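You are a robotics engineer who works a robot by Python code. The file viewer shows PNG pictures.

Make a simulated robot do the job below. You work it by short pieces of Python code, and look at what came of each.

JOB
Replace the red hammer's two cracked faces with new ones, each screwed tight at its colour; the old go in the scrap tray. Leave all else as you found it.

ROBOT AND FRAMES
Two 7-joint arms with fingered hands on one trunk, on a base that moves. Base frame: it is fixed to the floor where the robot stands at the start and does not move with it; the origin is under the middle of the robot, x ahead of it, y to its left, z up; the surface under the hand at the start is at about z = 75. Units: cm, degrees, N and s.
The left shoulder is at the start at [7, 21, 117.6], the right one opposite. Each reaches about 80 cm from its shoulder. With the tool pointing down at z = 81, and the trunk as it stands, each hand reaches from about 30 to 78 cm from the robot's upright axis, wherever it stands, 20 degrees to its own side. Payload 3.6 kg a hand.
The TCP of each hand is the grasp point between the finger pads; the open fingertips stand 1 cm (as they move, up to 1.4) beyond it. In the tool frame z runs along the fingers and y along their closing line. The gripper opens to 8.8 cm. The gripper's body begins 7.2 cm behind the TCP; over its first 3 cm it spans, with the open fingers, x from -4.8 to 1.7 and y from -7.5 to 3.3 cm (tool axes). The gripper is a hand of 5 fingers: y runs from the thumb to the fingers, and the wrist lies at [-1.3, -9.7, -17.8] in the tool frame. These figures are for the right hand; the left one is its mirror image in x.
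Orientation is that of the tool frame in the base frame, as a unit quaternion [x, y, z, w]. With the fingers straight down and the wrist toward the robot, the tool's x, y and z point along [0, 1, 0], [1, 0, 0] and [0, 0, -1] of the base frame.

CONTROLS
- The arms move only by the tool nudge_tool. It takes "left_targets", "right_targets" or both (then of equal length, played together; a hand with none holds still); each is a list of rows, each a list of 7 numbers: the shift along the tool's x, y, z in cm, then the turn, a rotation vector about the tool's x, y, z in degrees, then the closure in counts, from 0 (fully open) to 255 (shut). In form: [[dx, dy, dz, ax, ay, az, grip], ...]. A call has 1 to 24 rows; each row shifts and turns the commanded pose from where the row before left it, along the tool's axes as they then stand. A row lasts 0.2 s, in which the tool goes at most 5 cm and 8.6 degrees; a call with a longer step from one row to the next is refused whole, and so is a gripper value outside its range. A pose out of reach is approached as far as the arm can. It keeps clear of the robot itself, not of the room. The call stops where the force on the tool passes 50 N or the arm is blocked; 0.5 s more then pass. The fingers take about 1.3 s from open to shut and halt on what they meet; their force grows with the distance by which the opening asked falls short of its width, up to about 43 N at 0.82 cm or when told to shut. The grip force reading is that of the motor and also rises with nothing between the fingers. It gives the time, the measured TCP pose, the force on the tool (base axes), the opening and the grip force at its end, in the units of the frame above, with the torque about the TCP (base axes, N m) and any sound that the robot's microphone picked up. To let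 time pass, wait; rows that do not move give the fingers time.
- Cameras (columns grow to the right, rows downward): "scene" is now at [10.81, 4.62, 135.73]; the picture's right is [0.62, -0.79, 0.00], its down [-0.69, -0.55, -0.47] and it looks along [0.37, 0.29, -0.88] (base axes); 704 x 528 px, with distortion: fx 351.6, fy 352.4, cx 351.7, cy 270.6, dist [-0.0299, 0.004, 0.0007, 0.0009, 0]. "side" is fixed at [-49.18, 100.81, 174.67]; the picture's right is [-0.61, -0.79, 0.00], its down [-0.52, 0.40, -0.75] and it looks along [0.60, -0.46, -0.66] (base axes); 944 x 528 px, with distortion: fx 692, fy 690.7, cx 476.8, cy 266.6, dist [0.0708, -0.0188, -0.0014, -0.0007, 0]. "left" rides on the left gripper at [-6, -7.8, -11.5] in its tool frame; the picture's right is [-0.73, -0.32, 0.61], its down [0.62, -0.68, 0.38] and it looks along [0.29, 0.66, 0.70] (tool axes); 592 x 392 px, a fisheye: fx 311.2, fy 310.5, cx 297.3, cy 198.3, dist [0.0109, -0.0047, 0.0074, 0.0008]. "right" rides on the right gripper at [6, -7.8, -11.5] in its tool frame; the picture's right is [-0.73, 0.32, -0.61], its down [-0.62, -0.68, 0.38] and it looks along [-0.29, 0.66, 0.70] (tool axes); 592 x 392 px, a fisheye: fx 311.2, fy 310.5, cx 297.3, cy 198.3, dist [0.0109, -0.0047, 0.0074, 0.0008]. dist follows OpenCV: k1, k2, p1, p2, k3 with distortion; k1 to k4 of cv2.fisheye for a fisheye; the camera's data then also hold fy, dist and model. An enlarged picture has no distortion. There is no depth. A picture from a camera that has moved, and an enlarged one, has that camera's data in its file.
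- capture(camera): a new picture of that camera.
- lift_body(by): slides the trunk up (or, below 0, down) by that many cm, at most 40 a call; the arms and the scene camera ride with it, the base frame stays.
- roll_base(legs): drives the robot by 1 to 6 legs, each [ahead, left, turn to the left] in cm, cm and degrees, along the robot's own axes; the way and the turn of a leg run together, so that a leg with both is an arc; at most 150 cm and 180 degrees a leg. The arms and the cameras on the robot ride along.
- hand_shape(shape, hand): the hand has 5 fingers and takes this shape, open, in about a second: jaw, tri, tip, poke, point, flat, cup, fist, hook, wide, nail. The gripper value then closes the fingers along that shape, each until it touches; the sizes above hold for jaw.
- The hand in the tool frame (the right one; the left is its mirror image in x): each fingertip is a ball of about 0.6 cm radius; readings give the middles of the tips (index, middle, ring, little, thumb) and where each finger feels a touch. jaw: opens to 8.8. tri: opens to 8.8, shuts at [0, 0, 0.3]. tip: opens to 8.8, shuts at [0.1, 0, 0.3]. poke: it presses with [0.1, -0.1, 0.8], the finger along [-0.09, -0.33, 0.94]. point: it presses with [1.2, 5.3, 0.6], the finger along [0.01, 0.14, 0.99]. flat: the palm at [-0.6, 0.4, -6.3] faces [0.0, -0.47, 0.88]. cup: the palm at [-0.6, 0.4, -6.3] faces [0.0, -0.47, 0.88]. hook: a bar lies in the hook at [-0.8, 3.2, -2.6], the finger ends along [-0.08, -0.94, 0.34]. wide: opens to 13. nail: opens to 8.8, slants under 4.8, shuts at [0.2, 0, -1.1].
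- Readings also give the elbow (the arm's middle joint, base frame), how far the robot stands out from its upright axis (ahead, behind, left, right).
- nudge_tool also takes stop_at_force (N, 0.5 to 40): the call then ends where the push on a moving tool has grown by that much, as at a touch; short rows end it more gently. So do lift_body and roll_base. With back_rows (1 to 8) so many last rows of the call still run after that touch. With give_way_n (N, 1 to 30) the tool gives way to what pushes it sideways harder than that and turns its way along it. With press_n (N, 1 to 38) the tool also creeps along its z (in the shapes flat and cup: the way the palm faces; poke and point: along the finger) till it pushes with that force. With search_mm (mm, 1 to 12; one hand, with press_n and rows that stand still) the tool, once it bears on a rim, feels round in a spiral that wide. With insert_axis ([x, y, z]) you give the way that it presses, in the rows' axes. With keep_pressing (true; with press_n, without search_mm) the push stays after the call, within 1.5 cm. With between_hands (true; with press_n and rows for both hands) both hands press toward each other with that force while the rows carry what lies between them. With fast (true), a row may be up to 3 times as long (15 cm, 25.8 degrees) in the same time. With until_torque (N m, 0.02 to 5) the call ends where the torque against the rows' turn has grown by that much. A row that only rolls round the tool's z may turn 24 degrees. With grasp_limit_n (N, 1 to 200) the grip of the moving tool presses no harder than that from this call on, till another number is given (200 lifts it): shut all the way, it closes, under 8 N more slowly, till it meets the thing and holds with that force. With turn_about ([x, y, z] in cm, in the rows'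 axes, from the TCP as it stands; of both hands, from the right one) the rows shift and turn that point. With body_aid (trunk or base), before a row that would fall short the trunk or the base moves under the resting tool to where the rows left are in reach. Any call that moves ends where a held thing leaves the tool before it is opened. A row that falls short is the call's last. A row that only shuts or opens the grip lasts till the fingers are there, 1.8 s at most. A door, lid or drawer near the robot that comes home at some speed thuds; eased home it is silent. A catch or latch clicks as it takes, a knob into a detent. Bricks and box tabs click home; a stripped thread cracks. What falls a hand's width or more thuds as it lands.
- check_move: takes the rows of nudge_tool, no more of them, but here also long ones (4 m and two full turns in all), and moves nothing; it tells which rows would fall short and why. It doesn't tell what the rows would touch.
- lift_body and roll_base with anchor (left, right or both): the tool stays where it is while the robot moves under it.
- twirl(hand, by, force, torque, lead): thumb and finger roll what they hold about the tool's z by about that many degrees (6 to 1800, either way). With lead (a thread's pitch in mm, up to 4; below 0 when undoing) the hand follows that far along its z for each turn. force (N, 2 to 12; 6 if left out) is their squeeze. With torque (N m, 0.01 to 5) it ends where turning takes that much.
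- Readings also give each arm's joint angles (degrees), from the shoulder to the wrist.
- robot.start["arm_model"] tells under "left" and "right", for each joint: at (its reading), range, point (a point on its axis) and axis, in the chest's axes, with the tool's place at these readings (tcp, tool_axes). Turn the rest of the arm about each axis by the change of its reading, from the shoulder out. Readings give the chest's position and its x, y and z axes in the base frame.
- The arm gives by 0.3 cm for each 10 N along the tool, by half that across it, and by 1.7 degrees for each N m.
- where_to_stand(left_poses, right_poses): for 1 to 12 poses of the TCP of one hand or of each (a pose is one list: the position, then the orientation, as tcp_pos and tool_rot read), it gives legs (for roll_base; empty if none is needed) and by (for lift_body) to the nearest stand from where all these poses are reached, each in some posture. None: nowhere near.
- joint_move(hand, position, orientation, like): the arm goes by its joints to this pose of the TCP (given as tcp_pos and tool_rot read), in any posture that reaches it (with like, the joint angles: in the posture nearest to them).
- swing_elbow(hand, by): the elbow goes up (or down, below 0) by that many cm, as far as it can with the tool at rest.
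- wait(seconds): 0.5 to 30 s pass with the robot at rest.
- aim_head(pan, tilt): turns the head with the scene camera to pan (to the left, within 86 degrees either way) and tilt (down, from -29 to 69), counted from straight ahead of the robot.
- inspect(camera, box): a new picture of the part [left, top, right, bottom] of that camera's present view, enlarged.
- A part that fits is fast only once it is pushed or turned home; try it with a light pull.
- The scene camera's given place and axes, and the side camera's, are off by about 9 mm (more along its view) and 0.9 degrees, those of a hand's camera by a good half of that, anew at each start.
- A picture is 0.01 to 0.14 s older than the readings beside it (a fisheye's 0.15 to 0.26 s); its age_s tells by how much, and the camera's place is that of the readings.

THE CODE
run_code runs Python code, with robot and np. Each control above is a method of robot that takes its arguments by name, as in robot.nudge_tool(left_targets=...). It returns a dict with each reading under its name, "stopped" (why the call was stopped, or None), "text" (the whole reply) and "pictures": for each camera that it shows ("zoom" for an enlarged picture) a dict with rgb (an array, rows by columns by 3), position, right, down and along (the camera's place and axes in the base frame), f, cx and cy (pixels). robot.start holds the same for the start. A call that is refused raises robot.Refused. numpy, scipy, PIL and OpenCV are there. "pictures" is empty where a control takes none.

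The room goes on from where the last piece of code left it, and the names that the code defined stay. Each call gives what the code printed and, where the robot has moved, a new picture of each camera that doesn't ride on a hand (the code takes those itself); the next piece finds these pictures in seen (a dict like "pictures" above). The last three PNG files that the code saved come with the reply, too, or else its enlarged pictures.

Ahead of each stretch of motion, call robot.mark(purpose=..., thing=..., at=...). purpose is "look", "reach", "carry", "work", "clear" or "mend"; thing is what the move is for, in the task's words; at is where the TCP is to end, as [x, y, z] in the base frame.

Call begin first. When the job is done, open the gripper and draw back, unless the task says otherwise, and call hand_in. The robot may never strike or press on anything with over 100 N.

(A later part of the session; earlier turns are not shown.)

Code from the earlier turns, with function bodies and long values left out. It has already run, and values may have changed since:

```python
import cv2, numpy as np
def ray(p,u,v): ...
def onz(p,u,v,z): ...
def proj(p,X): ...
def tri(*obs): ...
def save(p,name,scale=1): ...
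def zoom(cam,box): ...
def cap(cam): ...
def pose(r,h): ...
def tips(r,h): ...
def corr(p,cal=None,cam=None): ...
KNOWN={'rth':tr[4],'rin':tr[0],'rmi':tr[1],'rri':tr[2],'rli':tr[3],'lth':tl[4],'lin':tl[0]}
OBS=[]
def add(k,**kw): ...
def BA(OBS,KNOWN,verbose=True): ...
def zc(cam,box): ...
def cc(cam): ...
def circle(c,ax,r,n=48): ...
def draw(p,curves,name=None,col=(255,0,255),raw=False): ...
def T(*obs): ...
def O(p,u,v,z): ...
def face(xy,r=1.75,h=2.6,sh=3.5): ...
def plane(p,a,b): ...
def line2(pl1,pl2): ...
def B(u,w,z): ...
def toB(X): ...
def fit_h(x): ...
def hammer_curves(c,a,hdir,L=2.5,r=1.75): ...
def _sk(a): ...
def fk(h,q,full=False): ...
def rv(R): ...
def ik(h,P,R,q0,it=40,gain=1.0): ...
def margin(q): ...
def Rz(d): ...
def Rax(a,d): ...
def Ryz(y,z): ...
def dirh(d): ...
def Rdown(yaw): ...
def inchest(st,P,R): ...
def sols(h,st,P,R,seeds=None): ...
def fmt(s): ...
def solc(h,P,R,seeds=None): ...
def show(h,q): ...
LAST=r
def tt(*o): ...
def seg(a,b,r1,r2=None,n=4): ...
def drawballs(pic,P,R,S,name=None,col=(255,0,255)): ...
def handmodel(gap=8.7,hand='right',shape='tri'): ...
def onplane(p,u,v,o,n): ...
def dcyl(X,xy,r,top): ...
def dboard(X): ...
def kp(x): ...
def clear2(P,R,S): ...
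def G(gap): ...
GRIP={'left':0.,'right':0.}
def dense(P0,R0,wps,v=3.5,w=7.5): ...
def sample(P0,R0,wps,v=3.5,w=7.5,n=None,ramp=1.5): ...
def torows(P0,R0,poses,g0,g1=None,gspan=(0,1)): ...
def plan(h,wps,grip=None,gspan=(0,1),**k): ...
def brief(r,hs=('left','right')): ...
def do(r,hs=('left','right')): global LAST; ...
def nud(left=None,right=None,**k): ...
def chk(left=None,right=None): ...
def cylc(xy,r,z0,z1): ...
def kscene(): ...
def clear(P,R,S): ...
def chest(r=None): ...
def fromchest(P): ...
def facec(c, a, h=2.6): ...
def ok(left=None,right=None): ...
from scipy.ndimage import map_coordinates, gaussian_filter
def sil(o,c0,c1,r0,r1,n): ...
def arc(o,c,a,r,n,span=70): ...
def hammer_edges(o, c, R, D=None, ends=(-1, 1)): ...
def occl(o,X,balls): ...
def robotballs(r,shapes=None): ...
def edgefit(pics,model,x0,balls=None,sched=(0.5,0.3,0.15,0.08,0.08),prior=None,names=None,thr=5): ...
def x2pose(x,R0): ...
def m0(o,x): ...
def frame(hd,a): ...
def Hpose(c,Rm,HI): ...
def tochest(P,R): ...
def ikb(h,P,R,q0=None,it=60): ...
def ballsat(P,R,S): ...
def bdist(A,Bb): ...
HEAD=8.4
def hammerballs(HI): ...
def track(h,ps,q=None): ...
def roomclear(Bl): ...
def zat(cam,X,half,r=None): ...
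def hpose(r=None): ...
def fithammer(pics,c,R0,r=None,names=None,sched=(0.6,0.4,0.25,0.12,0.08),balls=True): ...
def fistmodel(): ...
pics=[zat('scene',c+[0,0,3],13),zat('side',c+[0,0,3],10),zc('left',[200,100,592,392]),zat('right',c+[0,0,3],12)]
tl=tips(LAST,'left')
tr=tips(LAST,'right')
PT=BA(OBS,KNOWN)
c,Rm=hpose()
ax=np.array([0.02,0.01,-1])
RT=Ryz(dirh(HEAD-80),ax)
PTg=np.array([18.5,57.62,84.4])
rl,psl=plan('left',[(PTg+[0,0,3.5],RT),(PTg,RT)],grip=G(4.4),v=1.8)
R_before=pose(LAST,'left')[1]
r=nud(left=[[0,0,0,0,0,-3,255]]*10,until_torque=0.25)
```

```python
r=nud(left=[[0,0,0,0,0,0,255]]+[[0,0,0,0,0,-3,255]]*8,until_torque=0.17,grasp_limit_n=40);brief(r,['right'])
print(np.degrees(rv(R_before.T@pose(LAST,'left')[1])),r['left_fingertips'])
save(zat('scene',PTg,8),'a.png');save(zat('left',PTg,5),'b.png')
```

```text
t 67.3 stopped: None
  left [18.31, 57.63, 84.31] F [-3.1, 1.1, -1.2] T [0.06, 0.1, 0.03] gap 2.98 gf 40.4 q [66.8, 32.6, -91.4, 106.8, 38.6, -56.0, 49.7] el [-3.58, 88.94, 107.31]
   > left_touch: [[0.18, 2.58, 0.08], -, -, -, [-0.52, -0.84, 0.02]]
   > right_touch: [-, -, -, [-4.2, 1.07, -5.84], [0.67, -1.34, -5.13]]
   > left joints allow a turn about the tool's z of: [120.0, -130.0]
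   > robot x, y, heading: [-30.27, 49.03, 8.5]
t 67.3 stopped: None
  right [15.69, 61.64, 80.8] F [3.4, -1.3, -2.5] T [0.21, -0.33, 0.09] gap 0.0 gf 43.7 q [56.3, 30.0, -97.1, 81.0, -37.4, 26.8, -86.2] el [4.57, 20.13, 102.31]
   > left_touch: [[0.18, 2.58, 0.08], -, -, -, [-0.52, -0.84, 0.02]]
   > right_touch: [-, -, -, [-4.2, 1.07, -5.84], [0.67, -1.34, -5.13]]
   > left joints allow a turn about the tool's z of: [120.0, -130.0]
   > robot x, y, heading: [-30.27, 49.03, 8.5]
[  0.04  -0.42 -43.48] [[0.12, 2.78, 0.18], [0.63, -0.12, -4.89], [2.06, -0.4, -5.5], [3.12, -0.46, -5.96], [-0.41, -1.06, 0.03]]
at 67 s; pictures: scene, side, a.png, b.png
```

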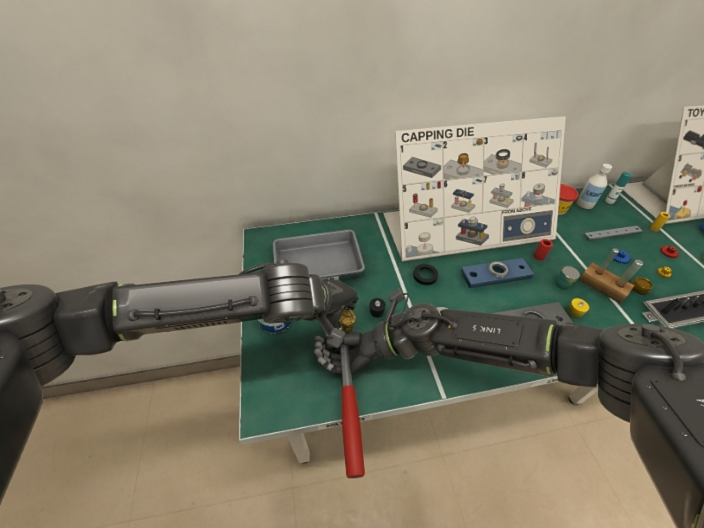

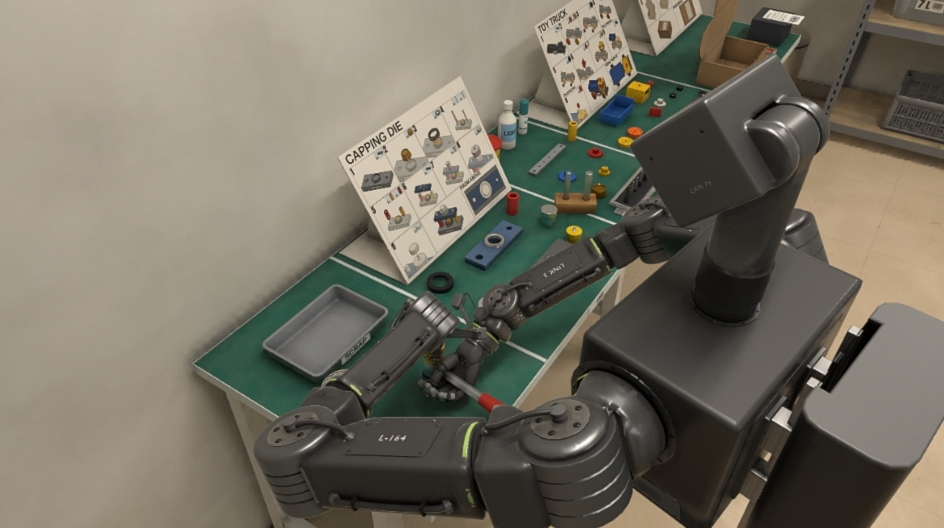

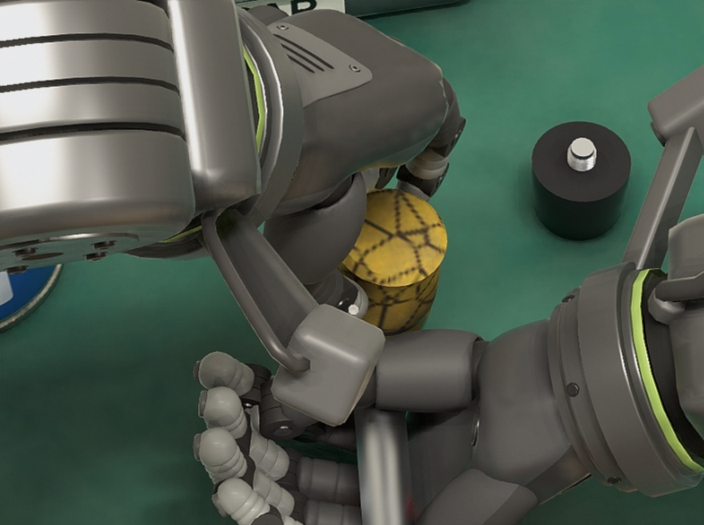

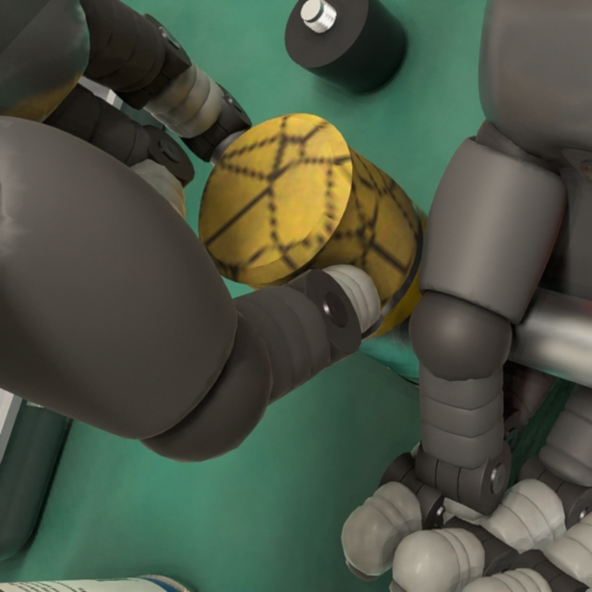

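```python
c,Rm=hpose()
pics=[zat('scene',c+[0,0,3],13),zat('side',c+[0,0,3],10),zat('left',c+[0,0,2],7),zat('right',c+[0,0,1],6)]
P,R=pose(LAST,'left');top=P+R@[-0.17,0.87,0];print(top)
HI2=fithammer(pics,c+(top-PTg)*[.7,.7,0],Rm,names=['a.png',None,'b.png','c.png'],sched=(0.6,0.4,0.25,0.12,0.08))
```

```text
[19.   57.07 84.31]
fit n [24, 21, 15, 64] median 0.011
head [19.14 57.32 80.41] axis [ 0.    0.15 -0.99] handle [-0.97 -0.23 -0.04]
in hand [ 3.14 -0.72 -4.5 ] axis [ 0.14  0.99 -0.01] handle [-0.97  0.14 -0.18]
at 67 s; pictures: a.png, b.png, c.png
```

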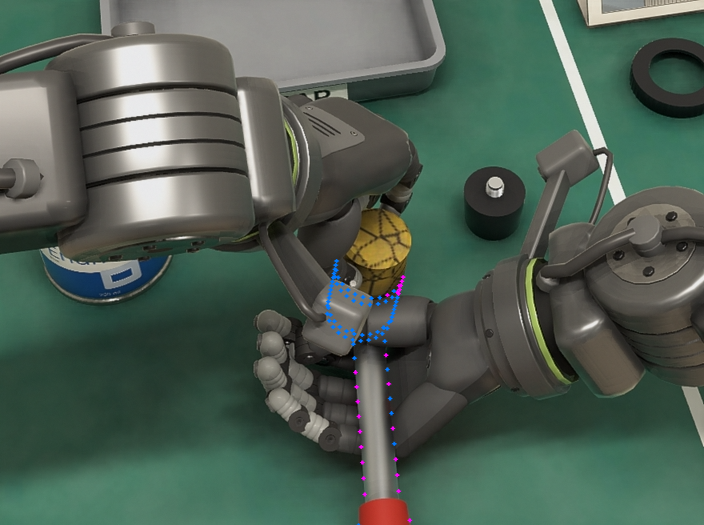

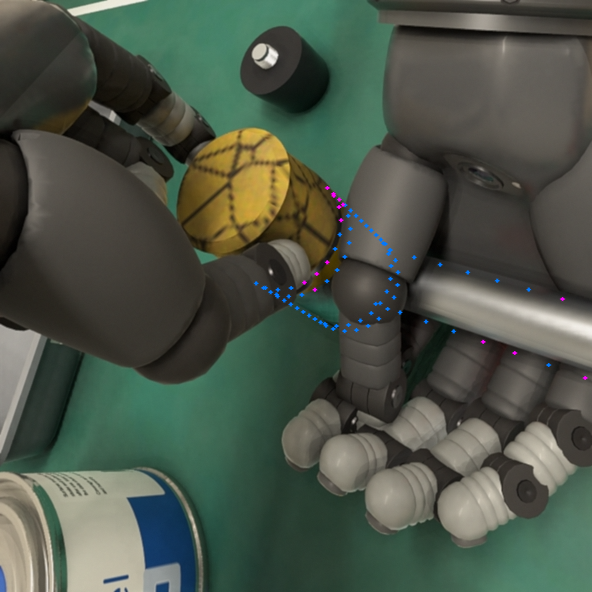

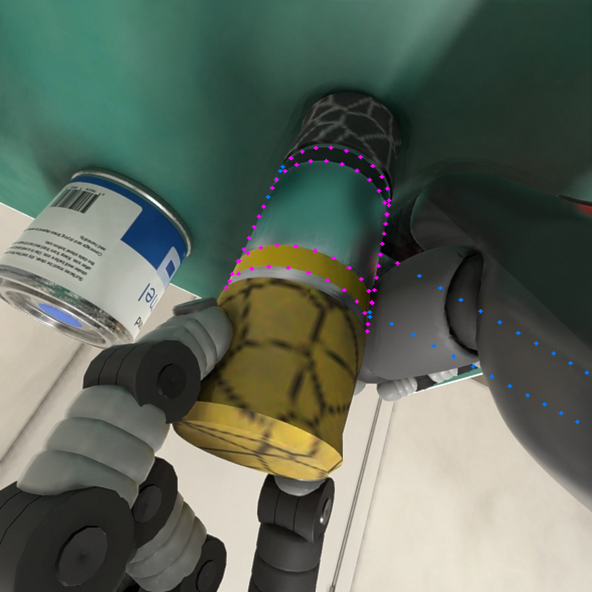

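```python
P,R=pose(LAST,'left');tgt=np.array([18.95,57.85,84.35])
robot.mark(purpose='work',thing='cracked yellow face',at=list(map(float,tgt)))
rl=torows(P,R,[(P+(tgt-P)*t,R) for t in(0.2,0.55,0.85,1,1)],255)
r=nud(left=rl,grasp_limit_n=6);brief(r,['right']);print(r['left_fingertips'])
c,Rm=hpose();P,R=pose(LAST,'right');c,Rm=P+R@HI2[0],R@HI2[1]
pics=[zat('scene',c+[0,0,3],13),zat('side',c+[0,0,3],10),zat('left',c+[0,0,2],7),zat('right',c+[0,0,1],6)]
HI=fithammer(pics,c,Rm,names=['a.png',None,'b.png','c.png'],sched=(0.6,0.4,0.25,0.12,0.08))
```

```text
t 69.0 stopped: None
  left [19.0, 57.92, 84.44] F [-1.3, -0.7, -0.1] T [-0.03, 0.0, -0.08] gap 2.83 gf 6.7 q [67.0, 32.6, -91.1, 105.7, 39.1, -55.1, 48.7] el [-3.41, 88.6, 107.26]
   > left_touch: [[0.02, 1.39, 0.36], -, -, -, [0.14, -2.06, 0.15]]
   > right_touch: [-, -, -, [-4.2, 1.11, -5.8], [0.3, -1.09, -4.54]]
   > left joints allow a turn about the tool's z of: [120.0, -130.0]
   > robot x, y, heading: [-30.27, 49.02, 8.5]
t 69.0 stopped: None
  right [15.56, 61.61, 80.62] F [1.7, -0.3, -2.8] T [0.19, -0.23, 0.08] gap 0.0 gf 42.7 q [56.2, 30.0, -97.1, 81.0, -37.4, 26.9, -86.3] el [4.57, 20.13, 102.31]
   > left_touch: [[0.02, 1.39, 0.36], -, -, -, [0.14, -2.06, 0.15]]
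   > right_touch: [-, -, -, [-4.2, 1.11, -5.8], [0.3, -1.09, -4.54]]
   > left joints allow a turn about the tool's z of: [120.0, -130.0]
   > robot x, y, heading: [-30.27, 49.02, 8.5]
[[0.04, 1.83, 0.27], [0.69, -0.15, -4.99], [2.06, -0.28, -5.57], [3.12, -0.46, -5.96], [0.15, -2.42, 0.23]]
fit n [25, 19, 19, 54] median 0.024
head [18.77 57.93 79.92] axis [-0.05  0.13 -0.99] handle [-0.95 -0.3   0.01]
in hand [ 2.98 -0.3  -3.92] axis [ 0.09  1.   -0.02] handle [-0.97  0.08 -0.24]
at 69 s; pictures: scene, side, a.png, b.png, c.png
```

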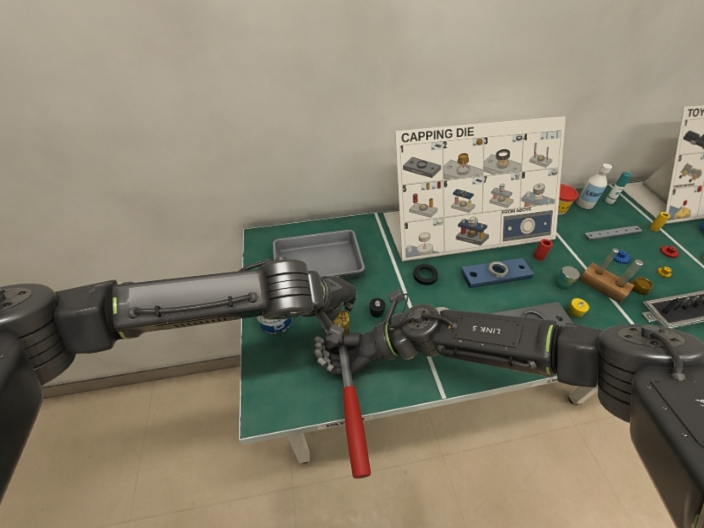

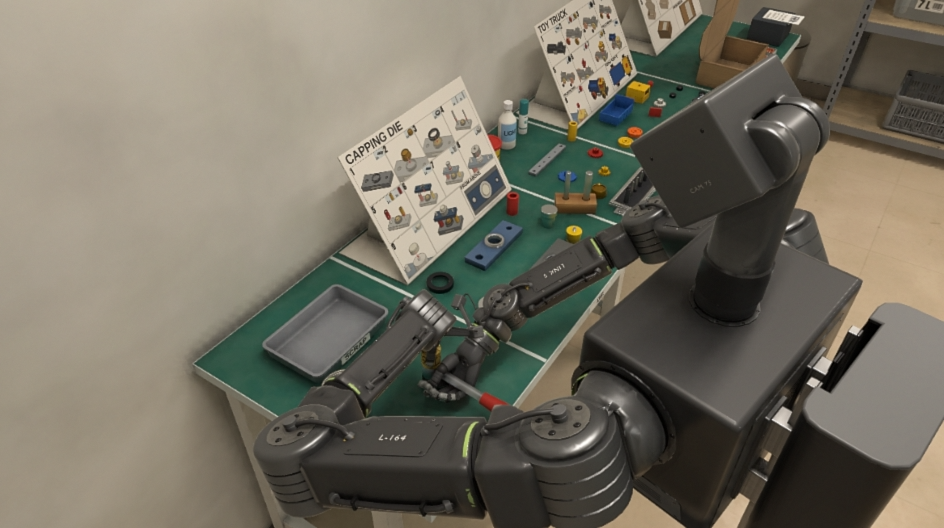

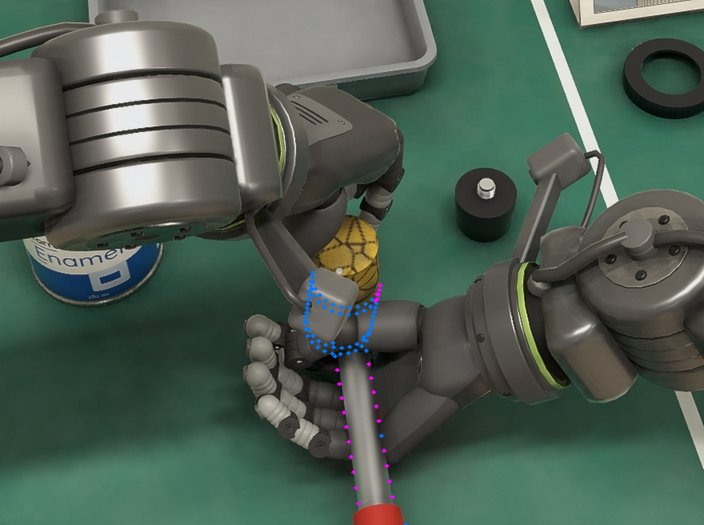

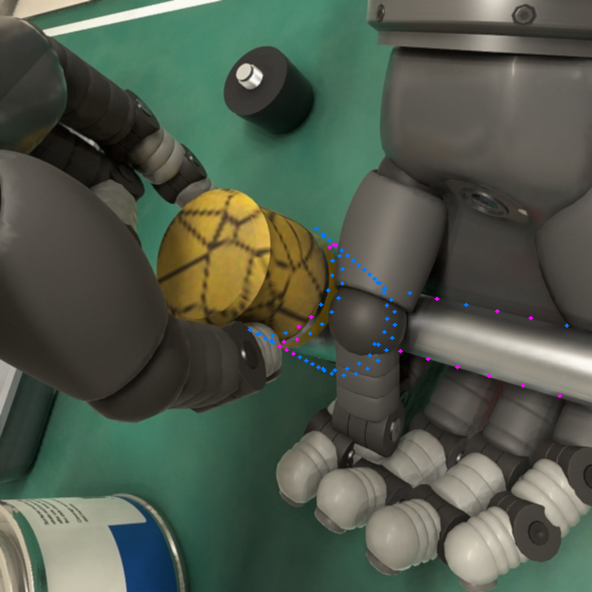

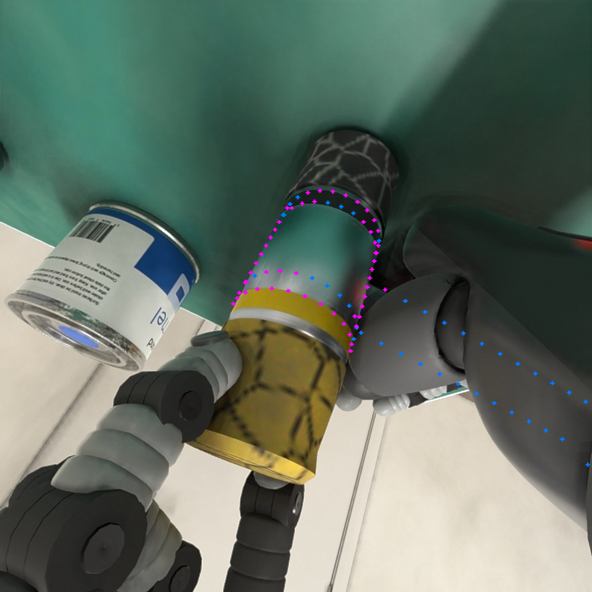

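```python
robot.mark(purpose='work',thing='cracked yellow face',at=LAST['left_tcp_pos'])
r=do(robot.twirl(hand='left',by=-360,lead=-1.5,force=6));print(r['left_fingertips'])
pics=[zat('scene',c+[0,0,3],8),zat('side',c+[0,0,3],10),zat('left',c+[0,0,2],7),zat('right',c+[0,0,2],6)]
save(pics[0],'a.png');save(pics[2],'b.png');save(pics[3],'c.png')
```

```text
t 122.0 stopped: None
  left [19.08, 57.57, 84.67] F [-0.9, -0.2, 0.1] T [-0.03, 0.02, 0.0] gap 3.9 gf 0.1 q [100.5, -3.5, -131.0, 90.9, 75.6, -78.1, 145.3] el [4.1, 71.15, 120.85]
  right [15.54, 61.84, 80.74] F [-0.2, -0.2, -4.5] T [0.32, -0.28, 0.0] gap 0.0 gf 43.3 q [57.4, 30.4, -98.0, 82.6, -37.9, 25.9, -84.9] el [4.39, 19.68, 102.08]
   > left_mean force: [0.04, 0.08, 0.17]
   > right_mean force: [0.11, -0.13, -5.04]
   > right_touch: [-, -, -, [-4.21, 1.11, -5.78], [0.34, -0.98, -4.58]]
   > robot x, y, heading: [-30.27, 49.03, 8.5]
   > fingers rolled: -360.0
   > strokes: 7
[[0.04, 2.61, 0.38], [0.67, -0.32, -4.03], [2.05, -0.62, -4.75], [2.99, -0.67, -5.21], [0.0, -2.71, 0.3]]
at 122 s; pictures: scene, side, a.png, b.png, c.png
```

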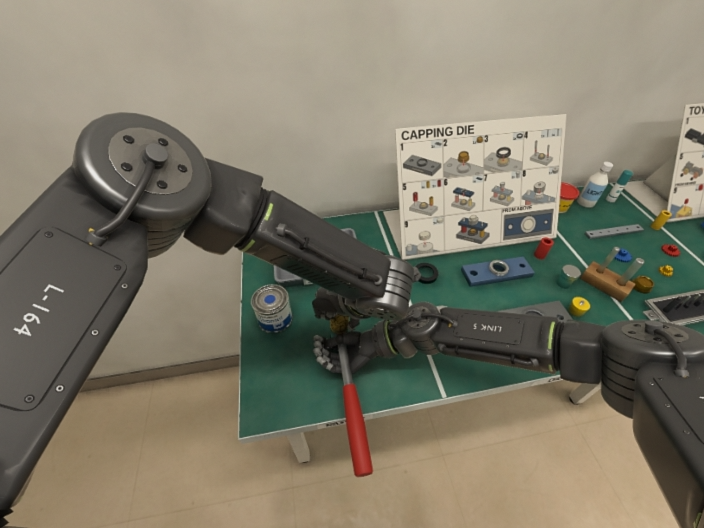

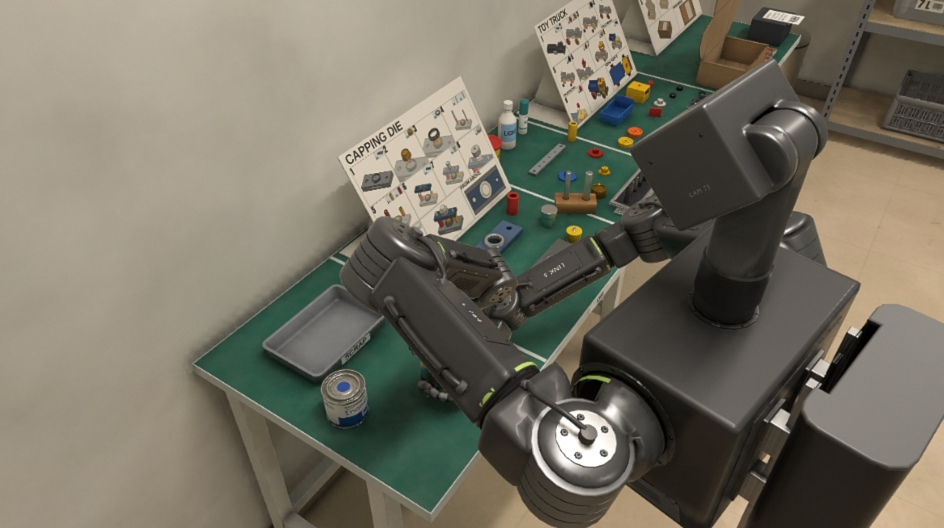

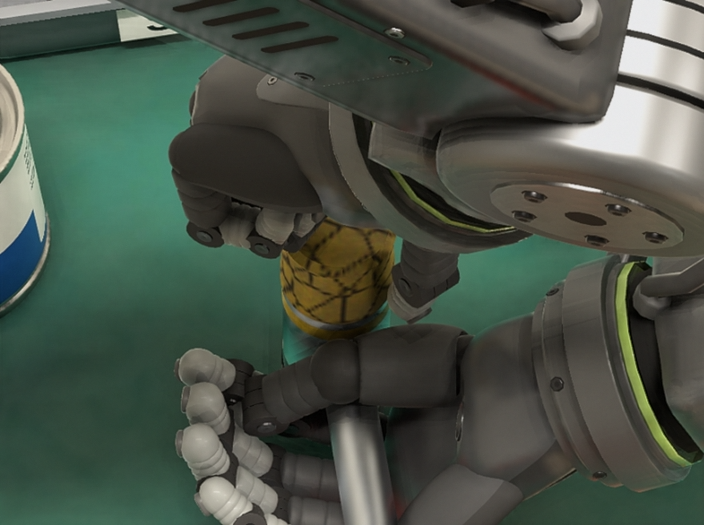

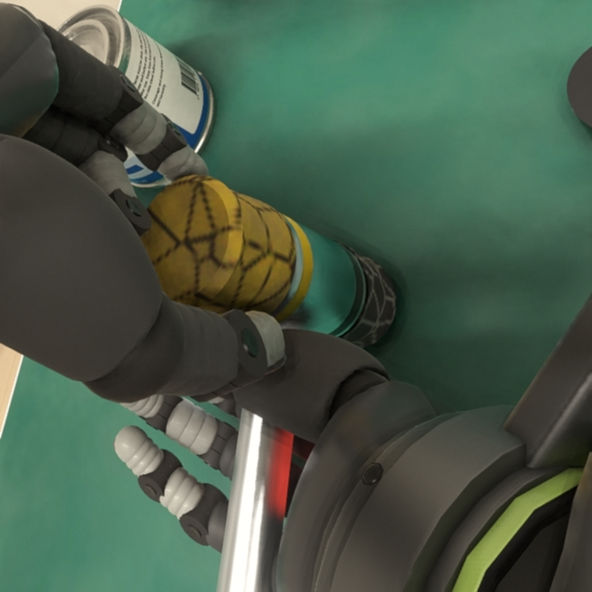

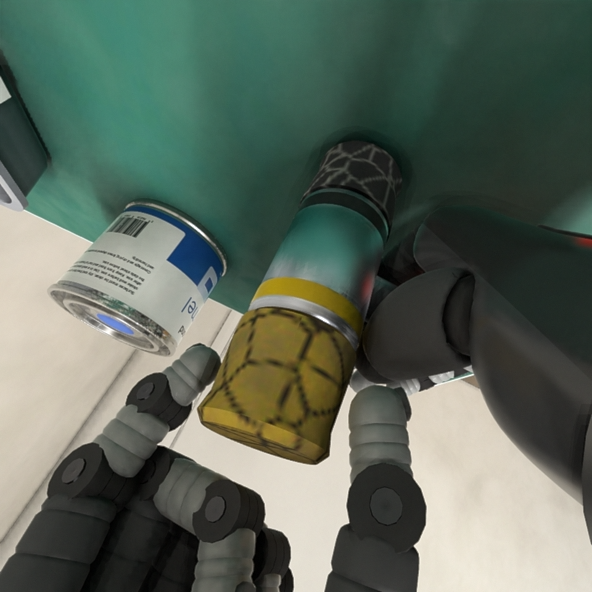

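```python
P,R=pose(LAST,'left');print('yaw',np.degrees(np.arctan2(R[1,1],R[0,1]))-HEAD,R[:,2])
c=np.array([18.7,57.9,80.25]);Rm=frame(np.array([-0.96,-0.28,0]),np.array([0,0.04,-1.]))
HI=fithammer(pics,c,Rm,names=[None,None,'a.png','b.png'],sched=(0.3,0.2,0.12,0.08))
c,Rm=hpose()
zz=zat('right',c+[0,0,3],3);draw(zz,[circle(c-Rm[:,1]*s,Rm[:,1],1.7) for s in(2.15,2.45,5.05)],'c.png');
```

```text
yaw 46.904030221097926 [ 0.    0.01 -1.  ]
fit n [34, 0, 51, 59] median 0.023
head [18.87 58.02 80.27] axis [-0.01  0.04 -1.  ] handle [-0.95 -0.31 -0.  ]
in hand [ 3.06 -0.53 -4.03] axis [ 0.12  0.99 -0.11] handle [-0.96  0.09 -0.26]
at 122 s; pictures: a.png, b.png, c.png
```

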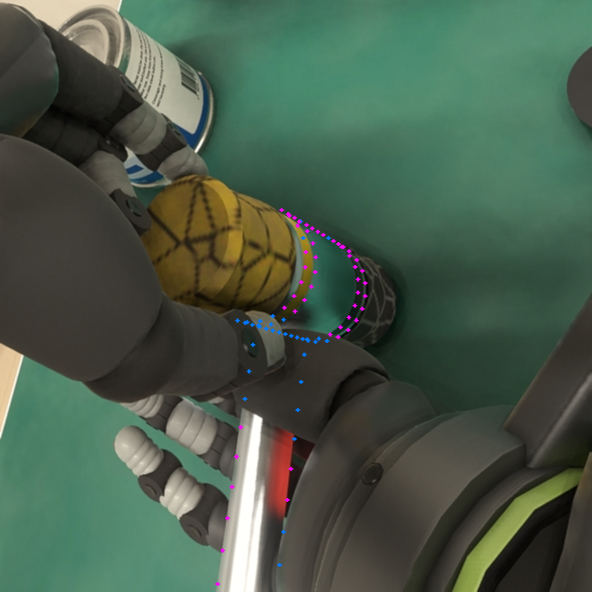

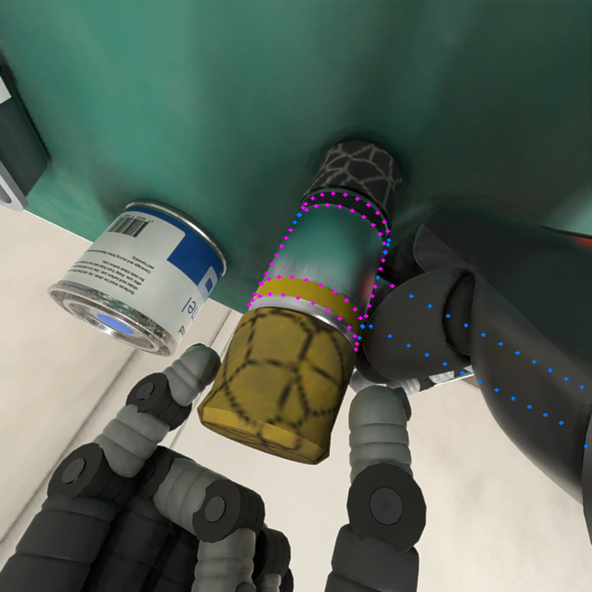

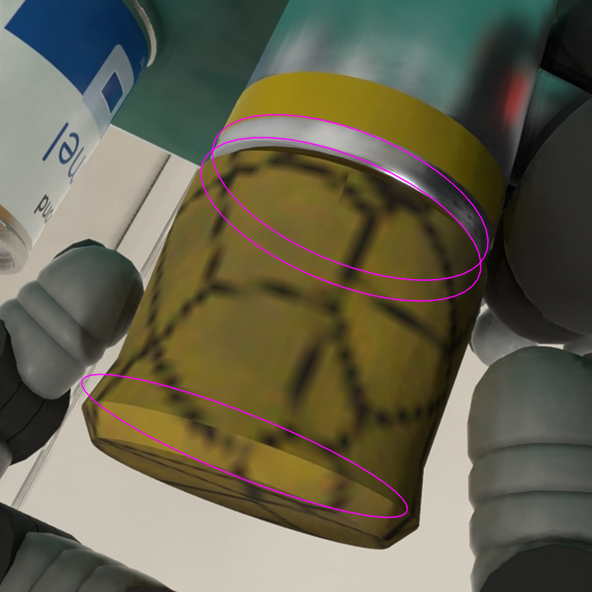

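```python
def yawof(h):
    R=pose(LAST,h)[1];return np.degrees(np.arctan2(R[1,1],R[0,1]))-HEAD
def roll(deg,g,step=24):
    n=int(np.ceil(abs(deg)/step-1e-6));return [[0,0,0,0,0,deg/n,g]]*n
def still(g,n=1): return [[0,0,0,0,0,0,g]]*n
GO=G(4.3)
P,R=pose(LAST,'left');Pr,Rr=pose(LAST,'right')
tgt=np.array([18.9,57.85,84.8]);R1=Ryz(R[:,1],[0,0.02,-1])
rl=torows(P,R,[((P+tgt)/2,R1),(tgt,R1)],GO)+roll(yawof('left')+118,GO)
rr=torows(Pr,Rr,[(Pr+[0,0,-0.12],Rr),(Pr+[0,0,-0.27],Rr)],255)+still(255,len(rl)-2)
st=still(255)+roll(-144,255)
print(ok(left=rl+st))
robot.mark(purpose='work',thing='cracked yellow face',at=list(map(float,tgt)))
if ok(left=rl+st):
    r=nud(left=rl,right=rr);print(yawof('left'))
    r=nud(left=st,grasp_limit_n=9);brief(r,['right']);print(yawof('left'))
    zz=zat('right',c+[0,0,3],3);draw(zz,[circle(c-Rm[:,1]*s,Rm[:,1],1.7) for s in(2.15,2.45,5.05)],'c.png');
```

```text
True
t 124.5 stopped: None
  left [18.95, 57.96, 84.94] F [0.2, -1.0, -0.5] T [0.03, 0.0, 0.0] gap 4.13 gf 0.1 q [108.3, 14.8, -145.0, 98.7, 79.6, -3.8, 28.2] el [1.76, 81.41, 125.13]
  right [15.57, 61.79, 80.64] F [-0.7, -0.4, -3.3] T [0.2, -0.28, -0.02] gap 0.0 gf 42.8 q [57.0, 30.0, -97.9, 81.6, -37.9, 26.1, -85.3] el [4.59, 20.23, 101.96]
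   > left hand out of reach, approached as far as the arm can: row 7 (row 7: joint 3 at its end (1 is at the shoulder); short by 0.0 cm and 5.0 degrees)
   > right_touch: [-, -, -, [-4.18, 1.12, -5.79], [0.21, -1.11, -4.61]]
   > left joints allow a turn about the tool's z of: [0.0, 0.0]
   > right joints allow a turn about the tool's z of: [50.0, -50.0]
   > robot x, y, heading: [-30.27, 49.03, 8.5]
-65.03934158986954
t 127.5 stopped: None
  left [18.77, 57.87, 84.95] F [-4.3, 0.8, 0.1] T [0.0, 0.03, 0.01] gap 2.73 gf 9.2 q [101.7, -13.2, -138.3, 75.1, 102.9, -80.8, 157.6] el [3.89, 66.55, 121.54]
   > left_touch: [[-0.02, 1.51, 0.34], -, -, -, [0.16, -1.93, 0.2]]
   > right_touch: [-, -, -, [-4.25, 0.98, -5.78], [0.24, -1.08, -4.75]]
   > left joints allow a turn about the tool's z of: [140.0, -10.0]
   > robot x, y, heading: [-30.27, 49.03, 8.5]
t 127.5 stopped: None
  right [15.62, 61.77, 80.69] F [2.4, -0.6, -0.6] T [0.03, -0.18, 0.05] gap 0.0 gf 42.7 q [56.4, 29.9, -96.6, 81.4, -40.1, 27.0, -83.5] el [4.48, 20.02, 102.08]
   > left_touch: [[-0.02, 1.51, 0.34], -, -, -, [0.16, -1.93, 0.2]]
   > right_touch: [-, -, -, [-4.25, 0.98, -5.78], [0.24, -1.08, -4.75]]
   > left joints allow a turn about the tool's z of: [140.0, -10.0]
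   > robot x, y, heading: [-30.27, 49.03, 8.5]
78.50652914585656
at 127 s; pictures: scene, side, c.png
```

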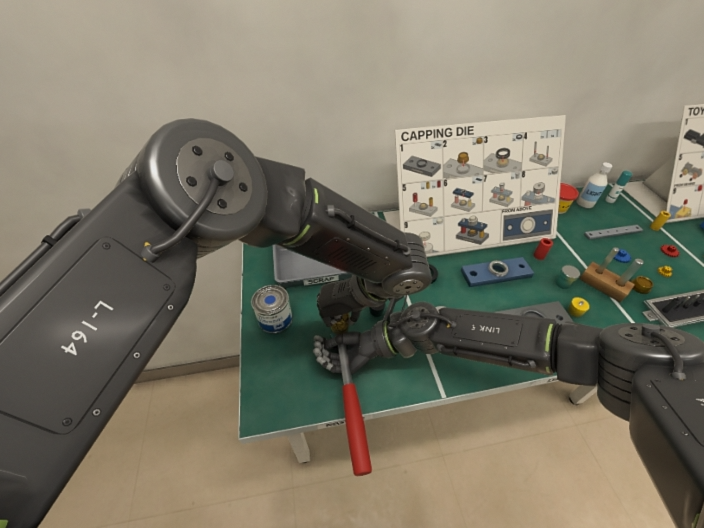

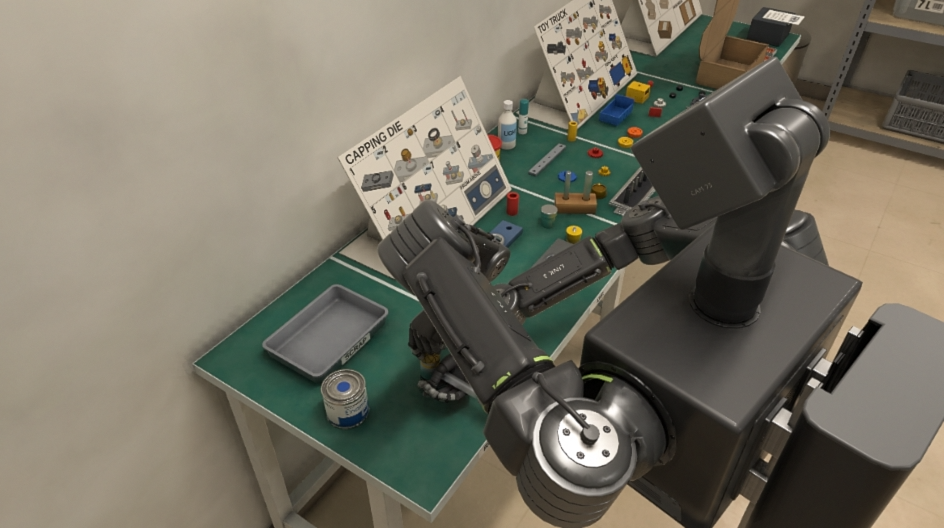

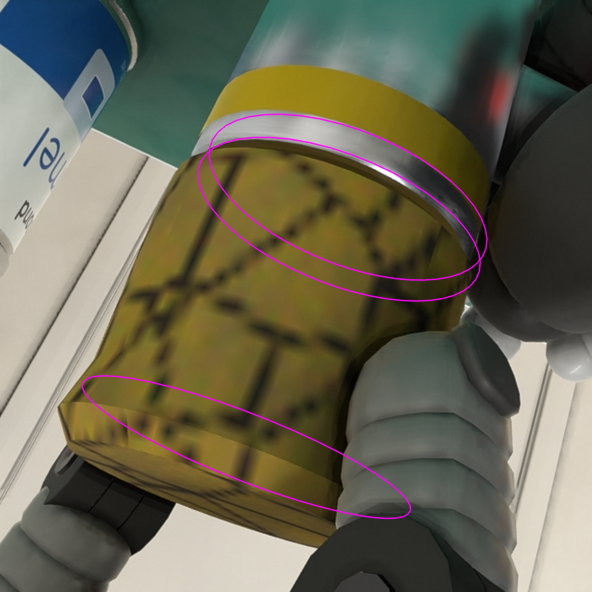

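```python
robot.mark(purpose='work',thing='cracked yellow face',at=LAST['left_tcp_pos'])
r=nud(left=still(GO)+roll(yawof('left')+30,GO,20));print(yawof('left'))
r=do(robot.swing_elbow(hand='left',by=-14),['left'])
rl=roll(yawof('left')+115,GO,22)
if ok(left=rl):
    r=nud(left=rl);print(yawof('left'))
```

```text
t 130.3 stopped: None
  left [18.78, 57.85, 84.96] F [0.0, -0.5, -0.2] T [-0.01, 0.01, -0.02] gap 4.32 gf 0.1 q [97.6, 22.2, -127.4, 107.8, 38.8, -43.0, 86.6] el [1.06, 84.03, 119.75]
   > right_touch: [-, -, -, [-4.16, 1.07, -5.79], [0.32, -1.15, -4.56]]
   > left joints allow a turn about the tool's z of: [30.0, -120.0]
   > robot x, y, heading: [-30.27, 49.02, 8.5]
-29.748288119155873
t 131.7 stopped: None
  left [18.77, 57.92, 84.93] F [-0.8, -0.9, -0.2] T [-0.01, -0.01, 0.0] gap 4.32 gf 0.1 q [63.7, 31.6, -86.5, 107.5, 35.7, -63.4, 53.8] el [-3.91, 87.9, 105.6]
   > right_touch: [-, -, -, [-4.16, 1.18, -5.78], [0.2, -1.16, -4.58]]
   > robot x, y, heading: [-30.27, 49.03, 8.5]
t 133.0 stopped: None
  left [18.86, 58.02, 84.97] F [-0.2, 0.4, -0.4] T [0.0, 0.01, -0.01] gap 4.34 gf 0.0 q [70.2, 23.4, -85.9, 74.8, 108.0, -67.3, -72.8] el [-0.35, 84.56, 108.29]
   > right_touch: [-, -, -, [-4.19, 1.08, -5.8], [0.3, -1.04, -4.57]]
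   > left joints allow a turn about the tool's z of: [40.0, -210.0]
   > robot x, y, heading: [-30.27, 49.03, 8.5]
-115.08093635718872
at 133 s; pictures: scene, side
```

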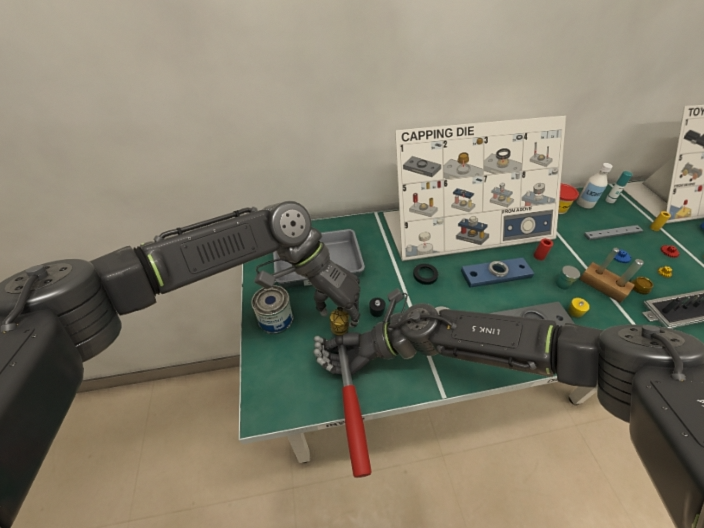

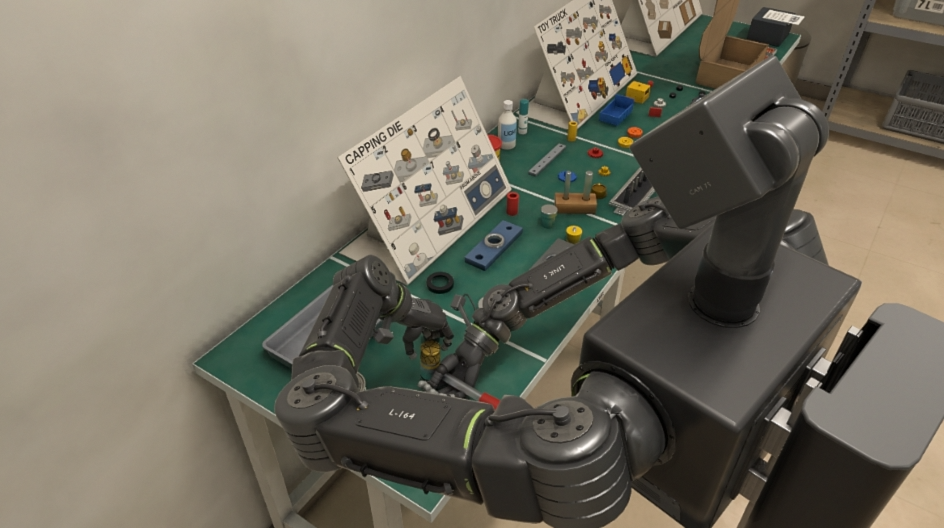

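```python
def gapview(name):
    c,Rm=hpose();zz=zat('right',c+[0,0,3.2],3.2);draw(zz,[circle(c-Rm[:,1]*s,Rm[:,1],1.7) for s in(2.15,5.05)],name);return zz
def one(r,h='left'):
    print('t',r['time'],r['stopped'],r[h+'_tcp_pos'],'F',r[h+'_force'],'T',r[h+'_ft_torque'],'gap',r[h+'_finger_gap'],'touch',r.get(h+'_touch'),'yaw %.0f'%yawof(h),'elz',r[h+'_elbow'][2],'| rightF',r['right_force'],[l for l in r['text'].split('\n') if 'reach' in l or 'sound' in l.lower() or 'heard' in l.lower()])
def nq(left=None,right=None,**k):
    global LAST
    a={}
    if left: a['left_targets']=left;GRIP['left']=left[-1][6]
    if right: a['right_targets']=right;GRIP['right']=right[-1][6]
    LAST=robot.nudge_tool(**a,**k);one(LAST,'left' if left else 'right');return LAST
robot.mark(purpose='work',thing='cracked yellow face',at=LAST['left_tcp_pos'])
gapview('a.png')
nq(left=still(255)+roll(-120,255),grasp_limit_n=9);gapview('b.png')
nq(left=still(GO)+roll(yawof('left')+115,GO))
if yawof('left')<-105:
    nq(left=still(255)+roll(-120,255),grasp_limit_n=9);gapview('c.png')
```

```text
t 136.1 None [18.73, 57.88, 84.96] F [0.5, 0.7, 0.4] T [-0.02, -0.02, -0.01] gap 2.93 touch [[-0.01, 1.7, 0.34], None, None, None, [0.07, -1.83, 0.2]] yaw 5 elz 110.86 | rightF [-0.3, -0.7, -2.5] []
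t 139.2 None [18.74, 57.92, 84.95] F [1.2, 0.0, 0.9] T [-0.02, 0.01, 0.01] gap 4.21 touch None yaw -115 elz 111.28 | rightF [0.3, 0.0, -3.1] []
t 142.3 None [18.72, 57.91, 85.0] F [0.2, 0.6, 1.5] T [-0.01, -0.06, -0.04] gap 2.82 touch [[-0.05, 1.63, 0.32], None, None, None, [0.07, -1.68, 0.3]] yaw 5 elz 113.84 | rightF [-1.1, -1.8, -2.9] []
at 142 s; pictures: scene, side, a.png, b.png, c.png
```

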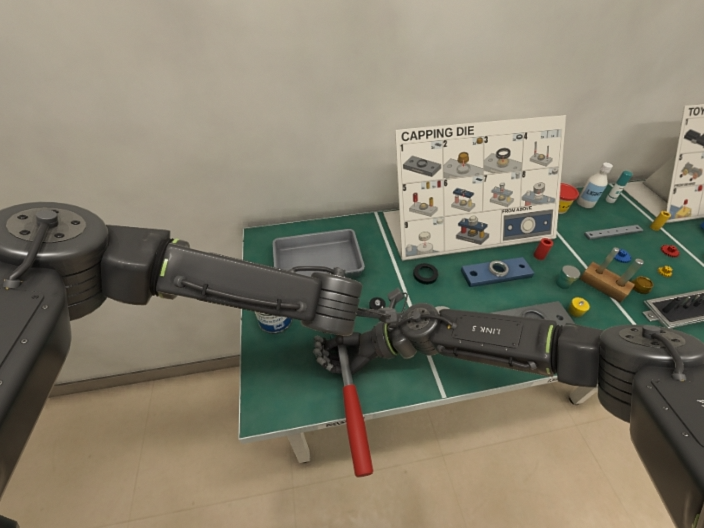

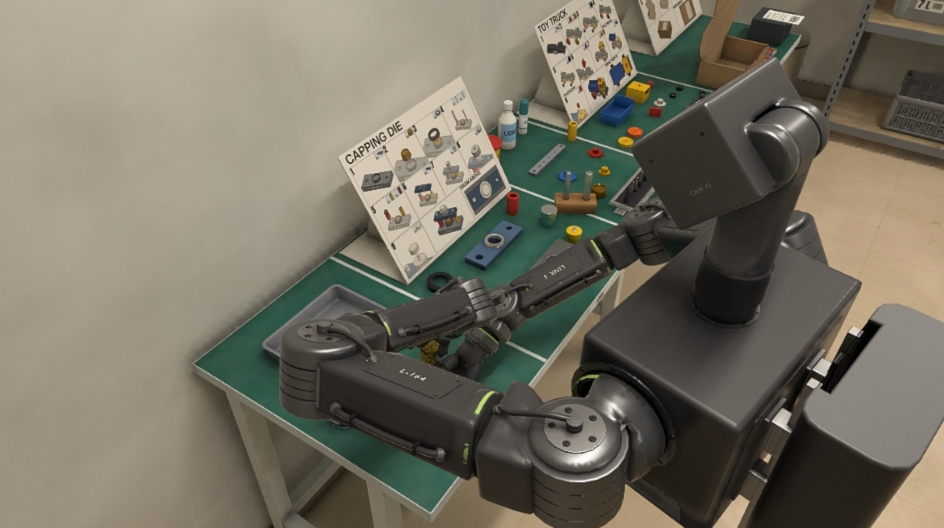

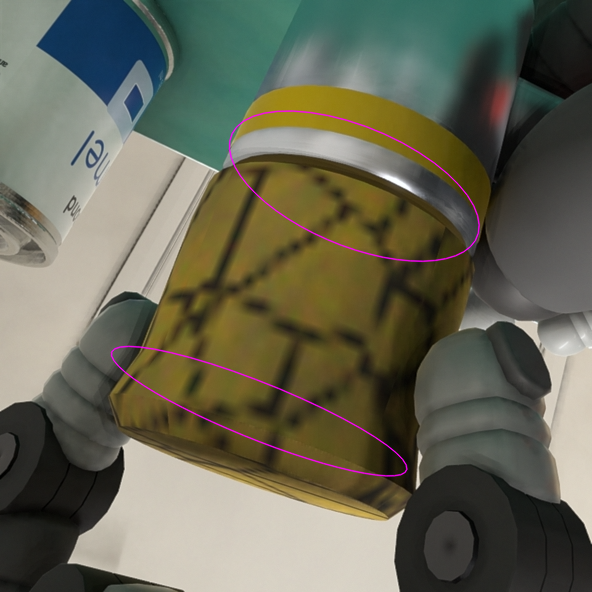

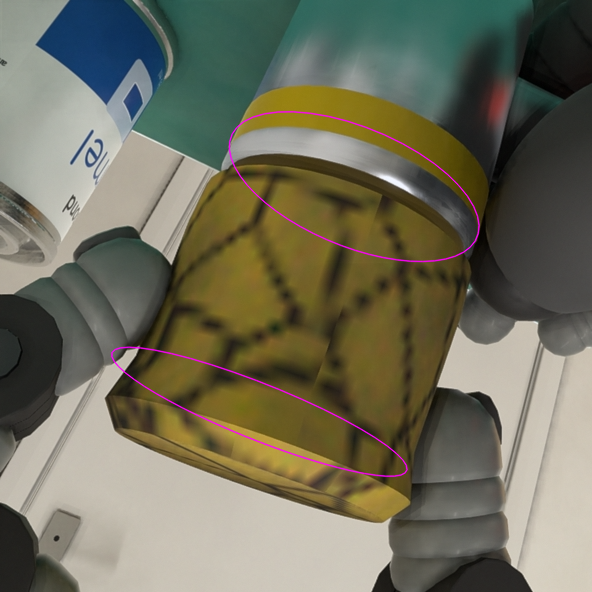

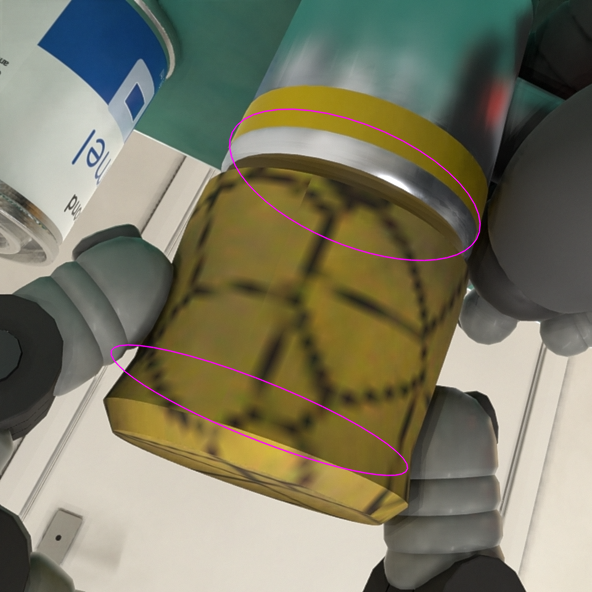

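```python
def rise(cam='right',sg=-1,show=None):
    c,Rm=hpose();a=Rm[:,1]*sg;zz=zat(cam,c+a*3.3,3.6);q=corr(zz);v=q['position']-c;v-=a*(v@a);v/=np.linalg.norm(v);sd=np.cross(a,v)
    im=gaussian_filter(zz['rgb'].astype(float),(1,1,0));s=np.arange(1.2,6.8,0.01);out=[]
    for t in np.radians([-20,-10,0,10,20]):
        uv=proj(q,c+s[:,None]*a+1.7*(np.cos(t)*v+np.sin(t)*sd))
        pr=np.stack([map_coordinates(im[:,:,k],[uv[:,1],uv[:,0]],order=1,mode='nearest') for k in range(3)],1)
        y=(pr[:,0]-pr[:,2])/(pr.sum(1)+20);g=np.gradient(gaussian_filter(y,2))
        i1=np.argmin(np.where((s>1.9)&(s<2.6),g,0));i2=np.argmin(np.where(s>4.8,g,0));out.append(s[i2]-s[i1])
    if show: save(zz,show)
    return round(float(np.median(out)),3)
print(rise());TURNED=790
for k in range(4):
    nq(left=still(GO)+roll(yawof('left')+125,GO))
    if yawof('left')>-112: break
    nq(left=still(255)+roll(-115,255),grasp_limit_n=9);TURNED+=115
    print('   turned',TURNED,'rise',rise(show='abcd'[k]+'.png'))
```

```text
3.54
t 145.7 None [18.84, 58.0, 84.74] F [0.0, 0.0, 0.2] T [-0.02, 0.0, -0.03] gap 4.37 touch None yaw -125 elz 112.09 | rightF [0.5, -0.8, -2.9] []
t 148.8 None [18.8, 58.04, 84.79] F [-0.4, 0.7, -0.2] T [0.01, -0.05, 0.0] gap 2.87 touch [[-0.09, 1.61, 0.27], None, None, None, [-0.01, -1.64, 0.17]] yaw -10 elz 114.39 | rightF [0.4, -0.4, -2.4] []
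   turned 905 rise 3.66
t 152.0 None [18.61, 58.0, 84.79] F [0.3, 0.5, -0.5] T [-0.02, 0.02, 0.02] gap 4.27 touch None yaw -125 elz 111.61 | rightF [0.2, 0.4, -3.2] []
t 155.0 None [18.8, 58.01, 84.85] F [0.2, -1.1, -1.1] T [-0.02, -0.02, -0.02] gap 3.05 touch [[-0.13, 1.69, 0.25], None, None, None, [-0.03, -1.68, 0.29]] yaw -10 elz 113.13 | rightF [-0.1, 0.5, -2.1] []
   turned 1020 rise 3.54
t 157.9 None [18.94, 58.1, 84.96] F [0.2, 0.0, -0.2] T [0.0, -0.01, 0.0] gap 4.33 touch None yaw -125 elz 111.81 | rightF [-0.5, 0.5, -2.3] []
t 160.8 None [18.94, 58.15, 84.92] F [-1.4, 0.9, 0.6] T [0.01, -0.01, -0.02] gap 2.98 touch [[-0.04, 1.6, 0.33], None, None, None, [0.04, -1.71, 0.35]] yaw -10 elz 113.08 | rightF [1.5, 0.0, -2.7] []
   turned 1135 rise 3.65
t 163.6 None [18.87, 57.98, 84.9] F [0.3, 0.6, -0.3] T [0.0, 0.0, 0.0] gap 4.33 touch None yaw -125 elz 111.61 | rightF [-1.2, 0.1, -2.7] []
t 166.4 None [18.8, 58.07, 84.98] F [-0.7, 0.1, 0.6] T [-0.01, -0.01, -0.05] gap 3.02 touch [[-0.08, 1.66, 0.27], None, None, None, [-0.01, -1.73, 0.22]] yaw -10 elz 112.29 | rightF [0.6, -0.3, -2.0] []
   turned 1250 rise 3.71
at 166 s; pictures: scene, side, b.png, c.png, d.png
```

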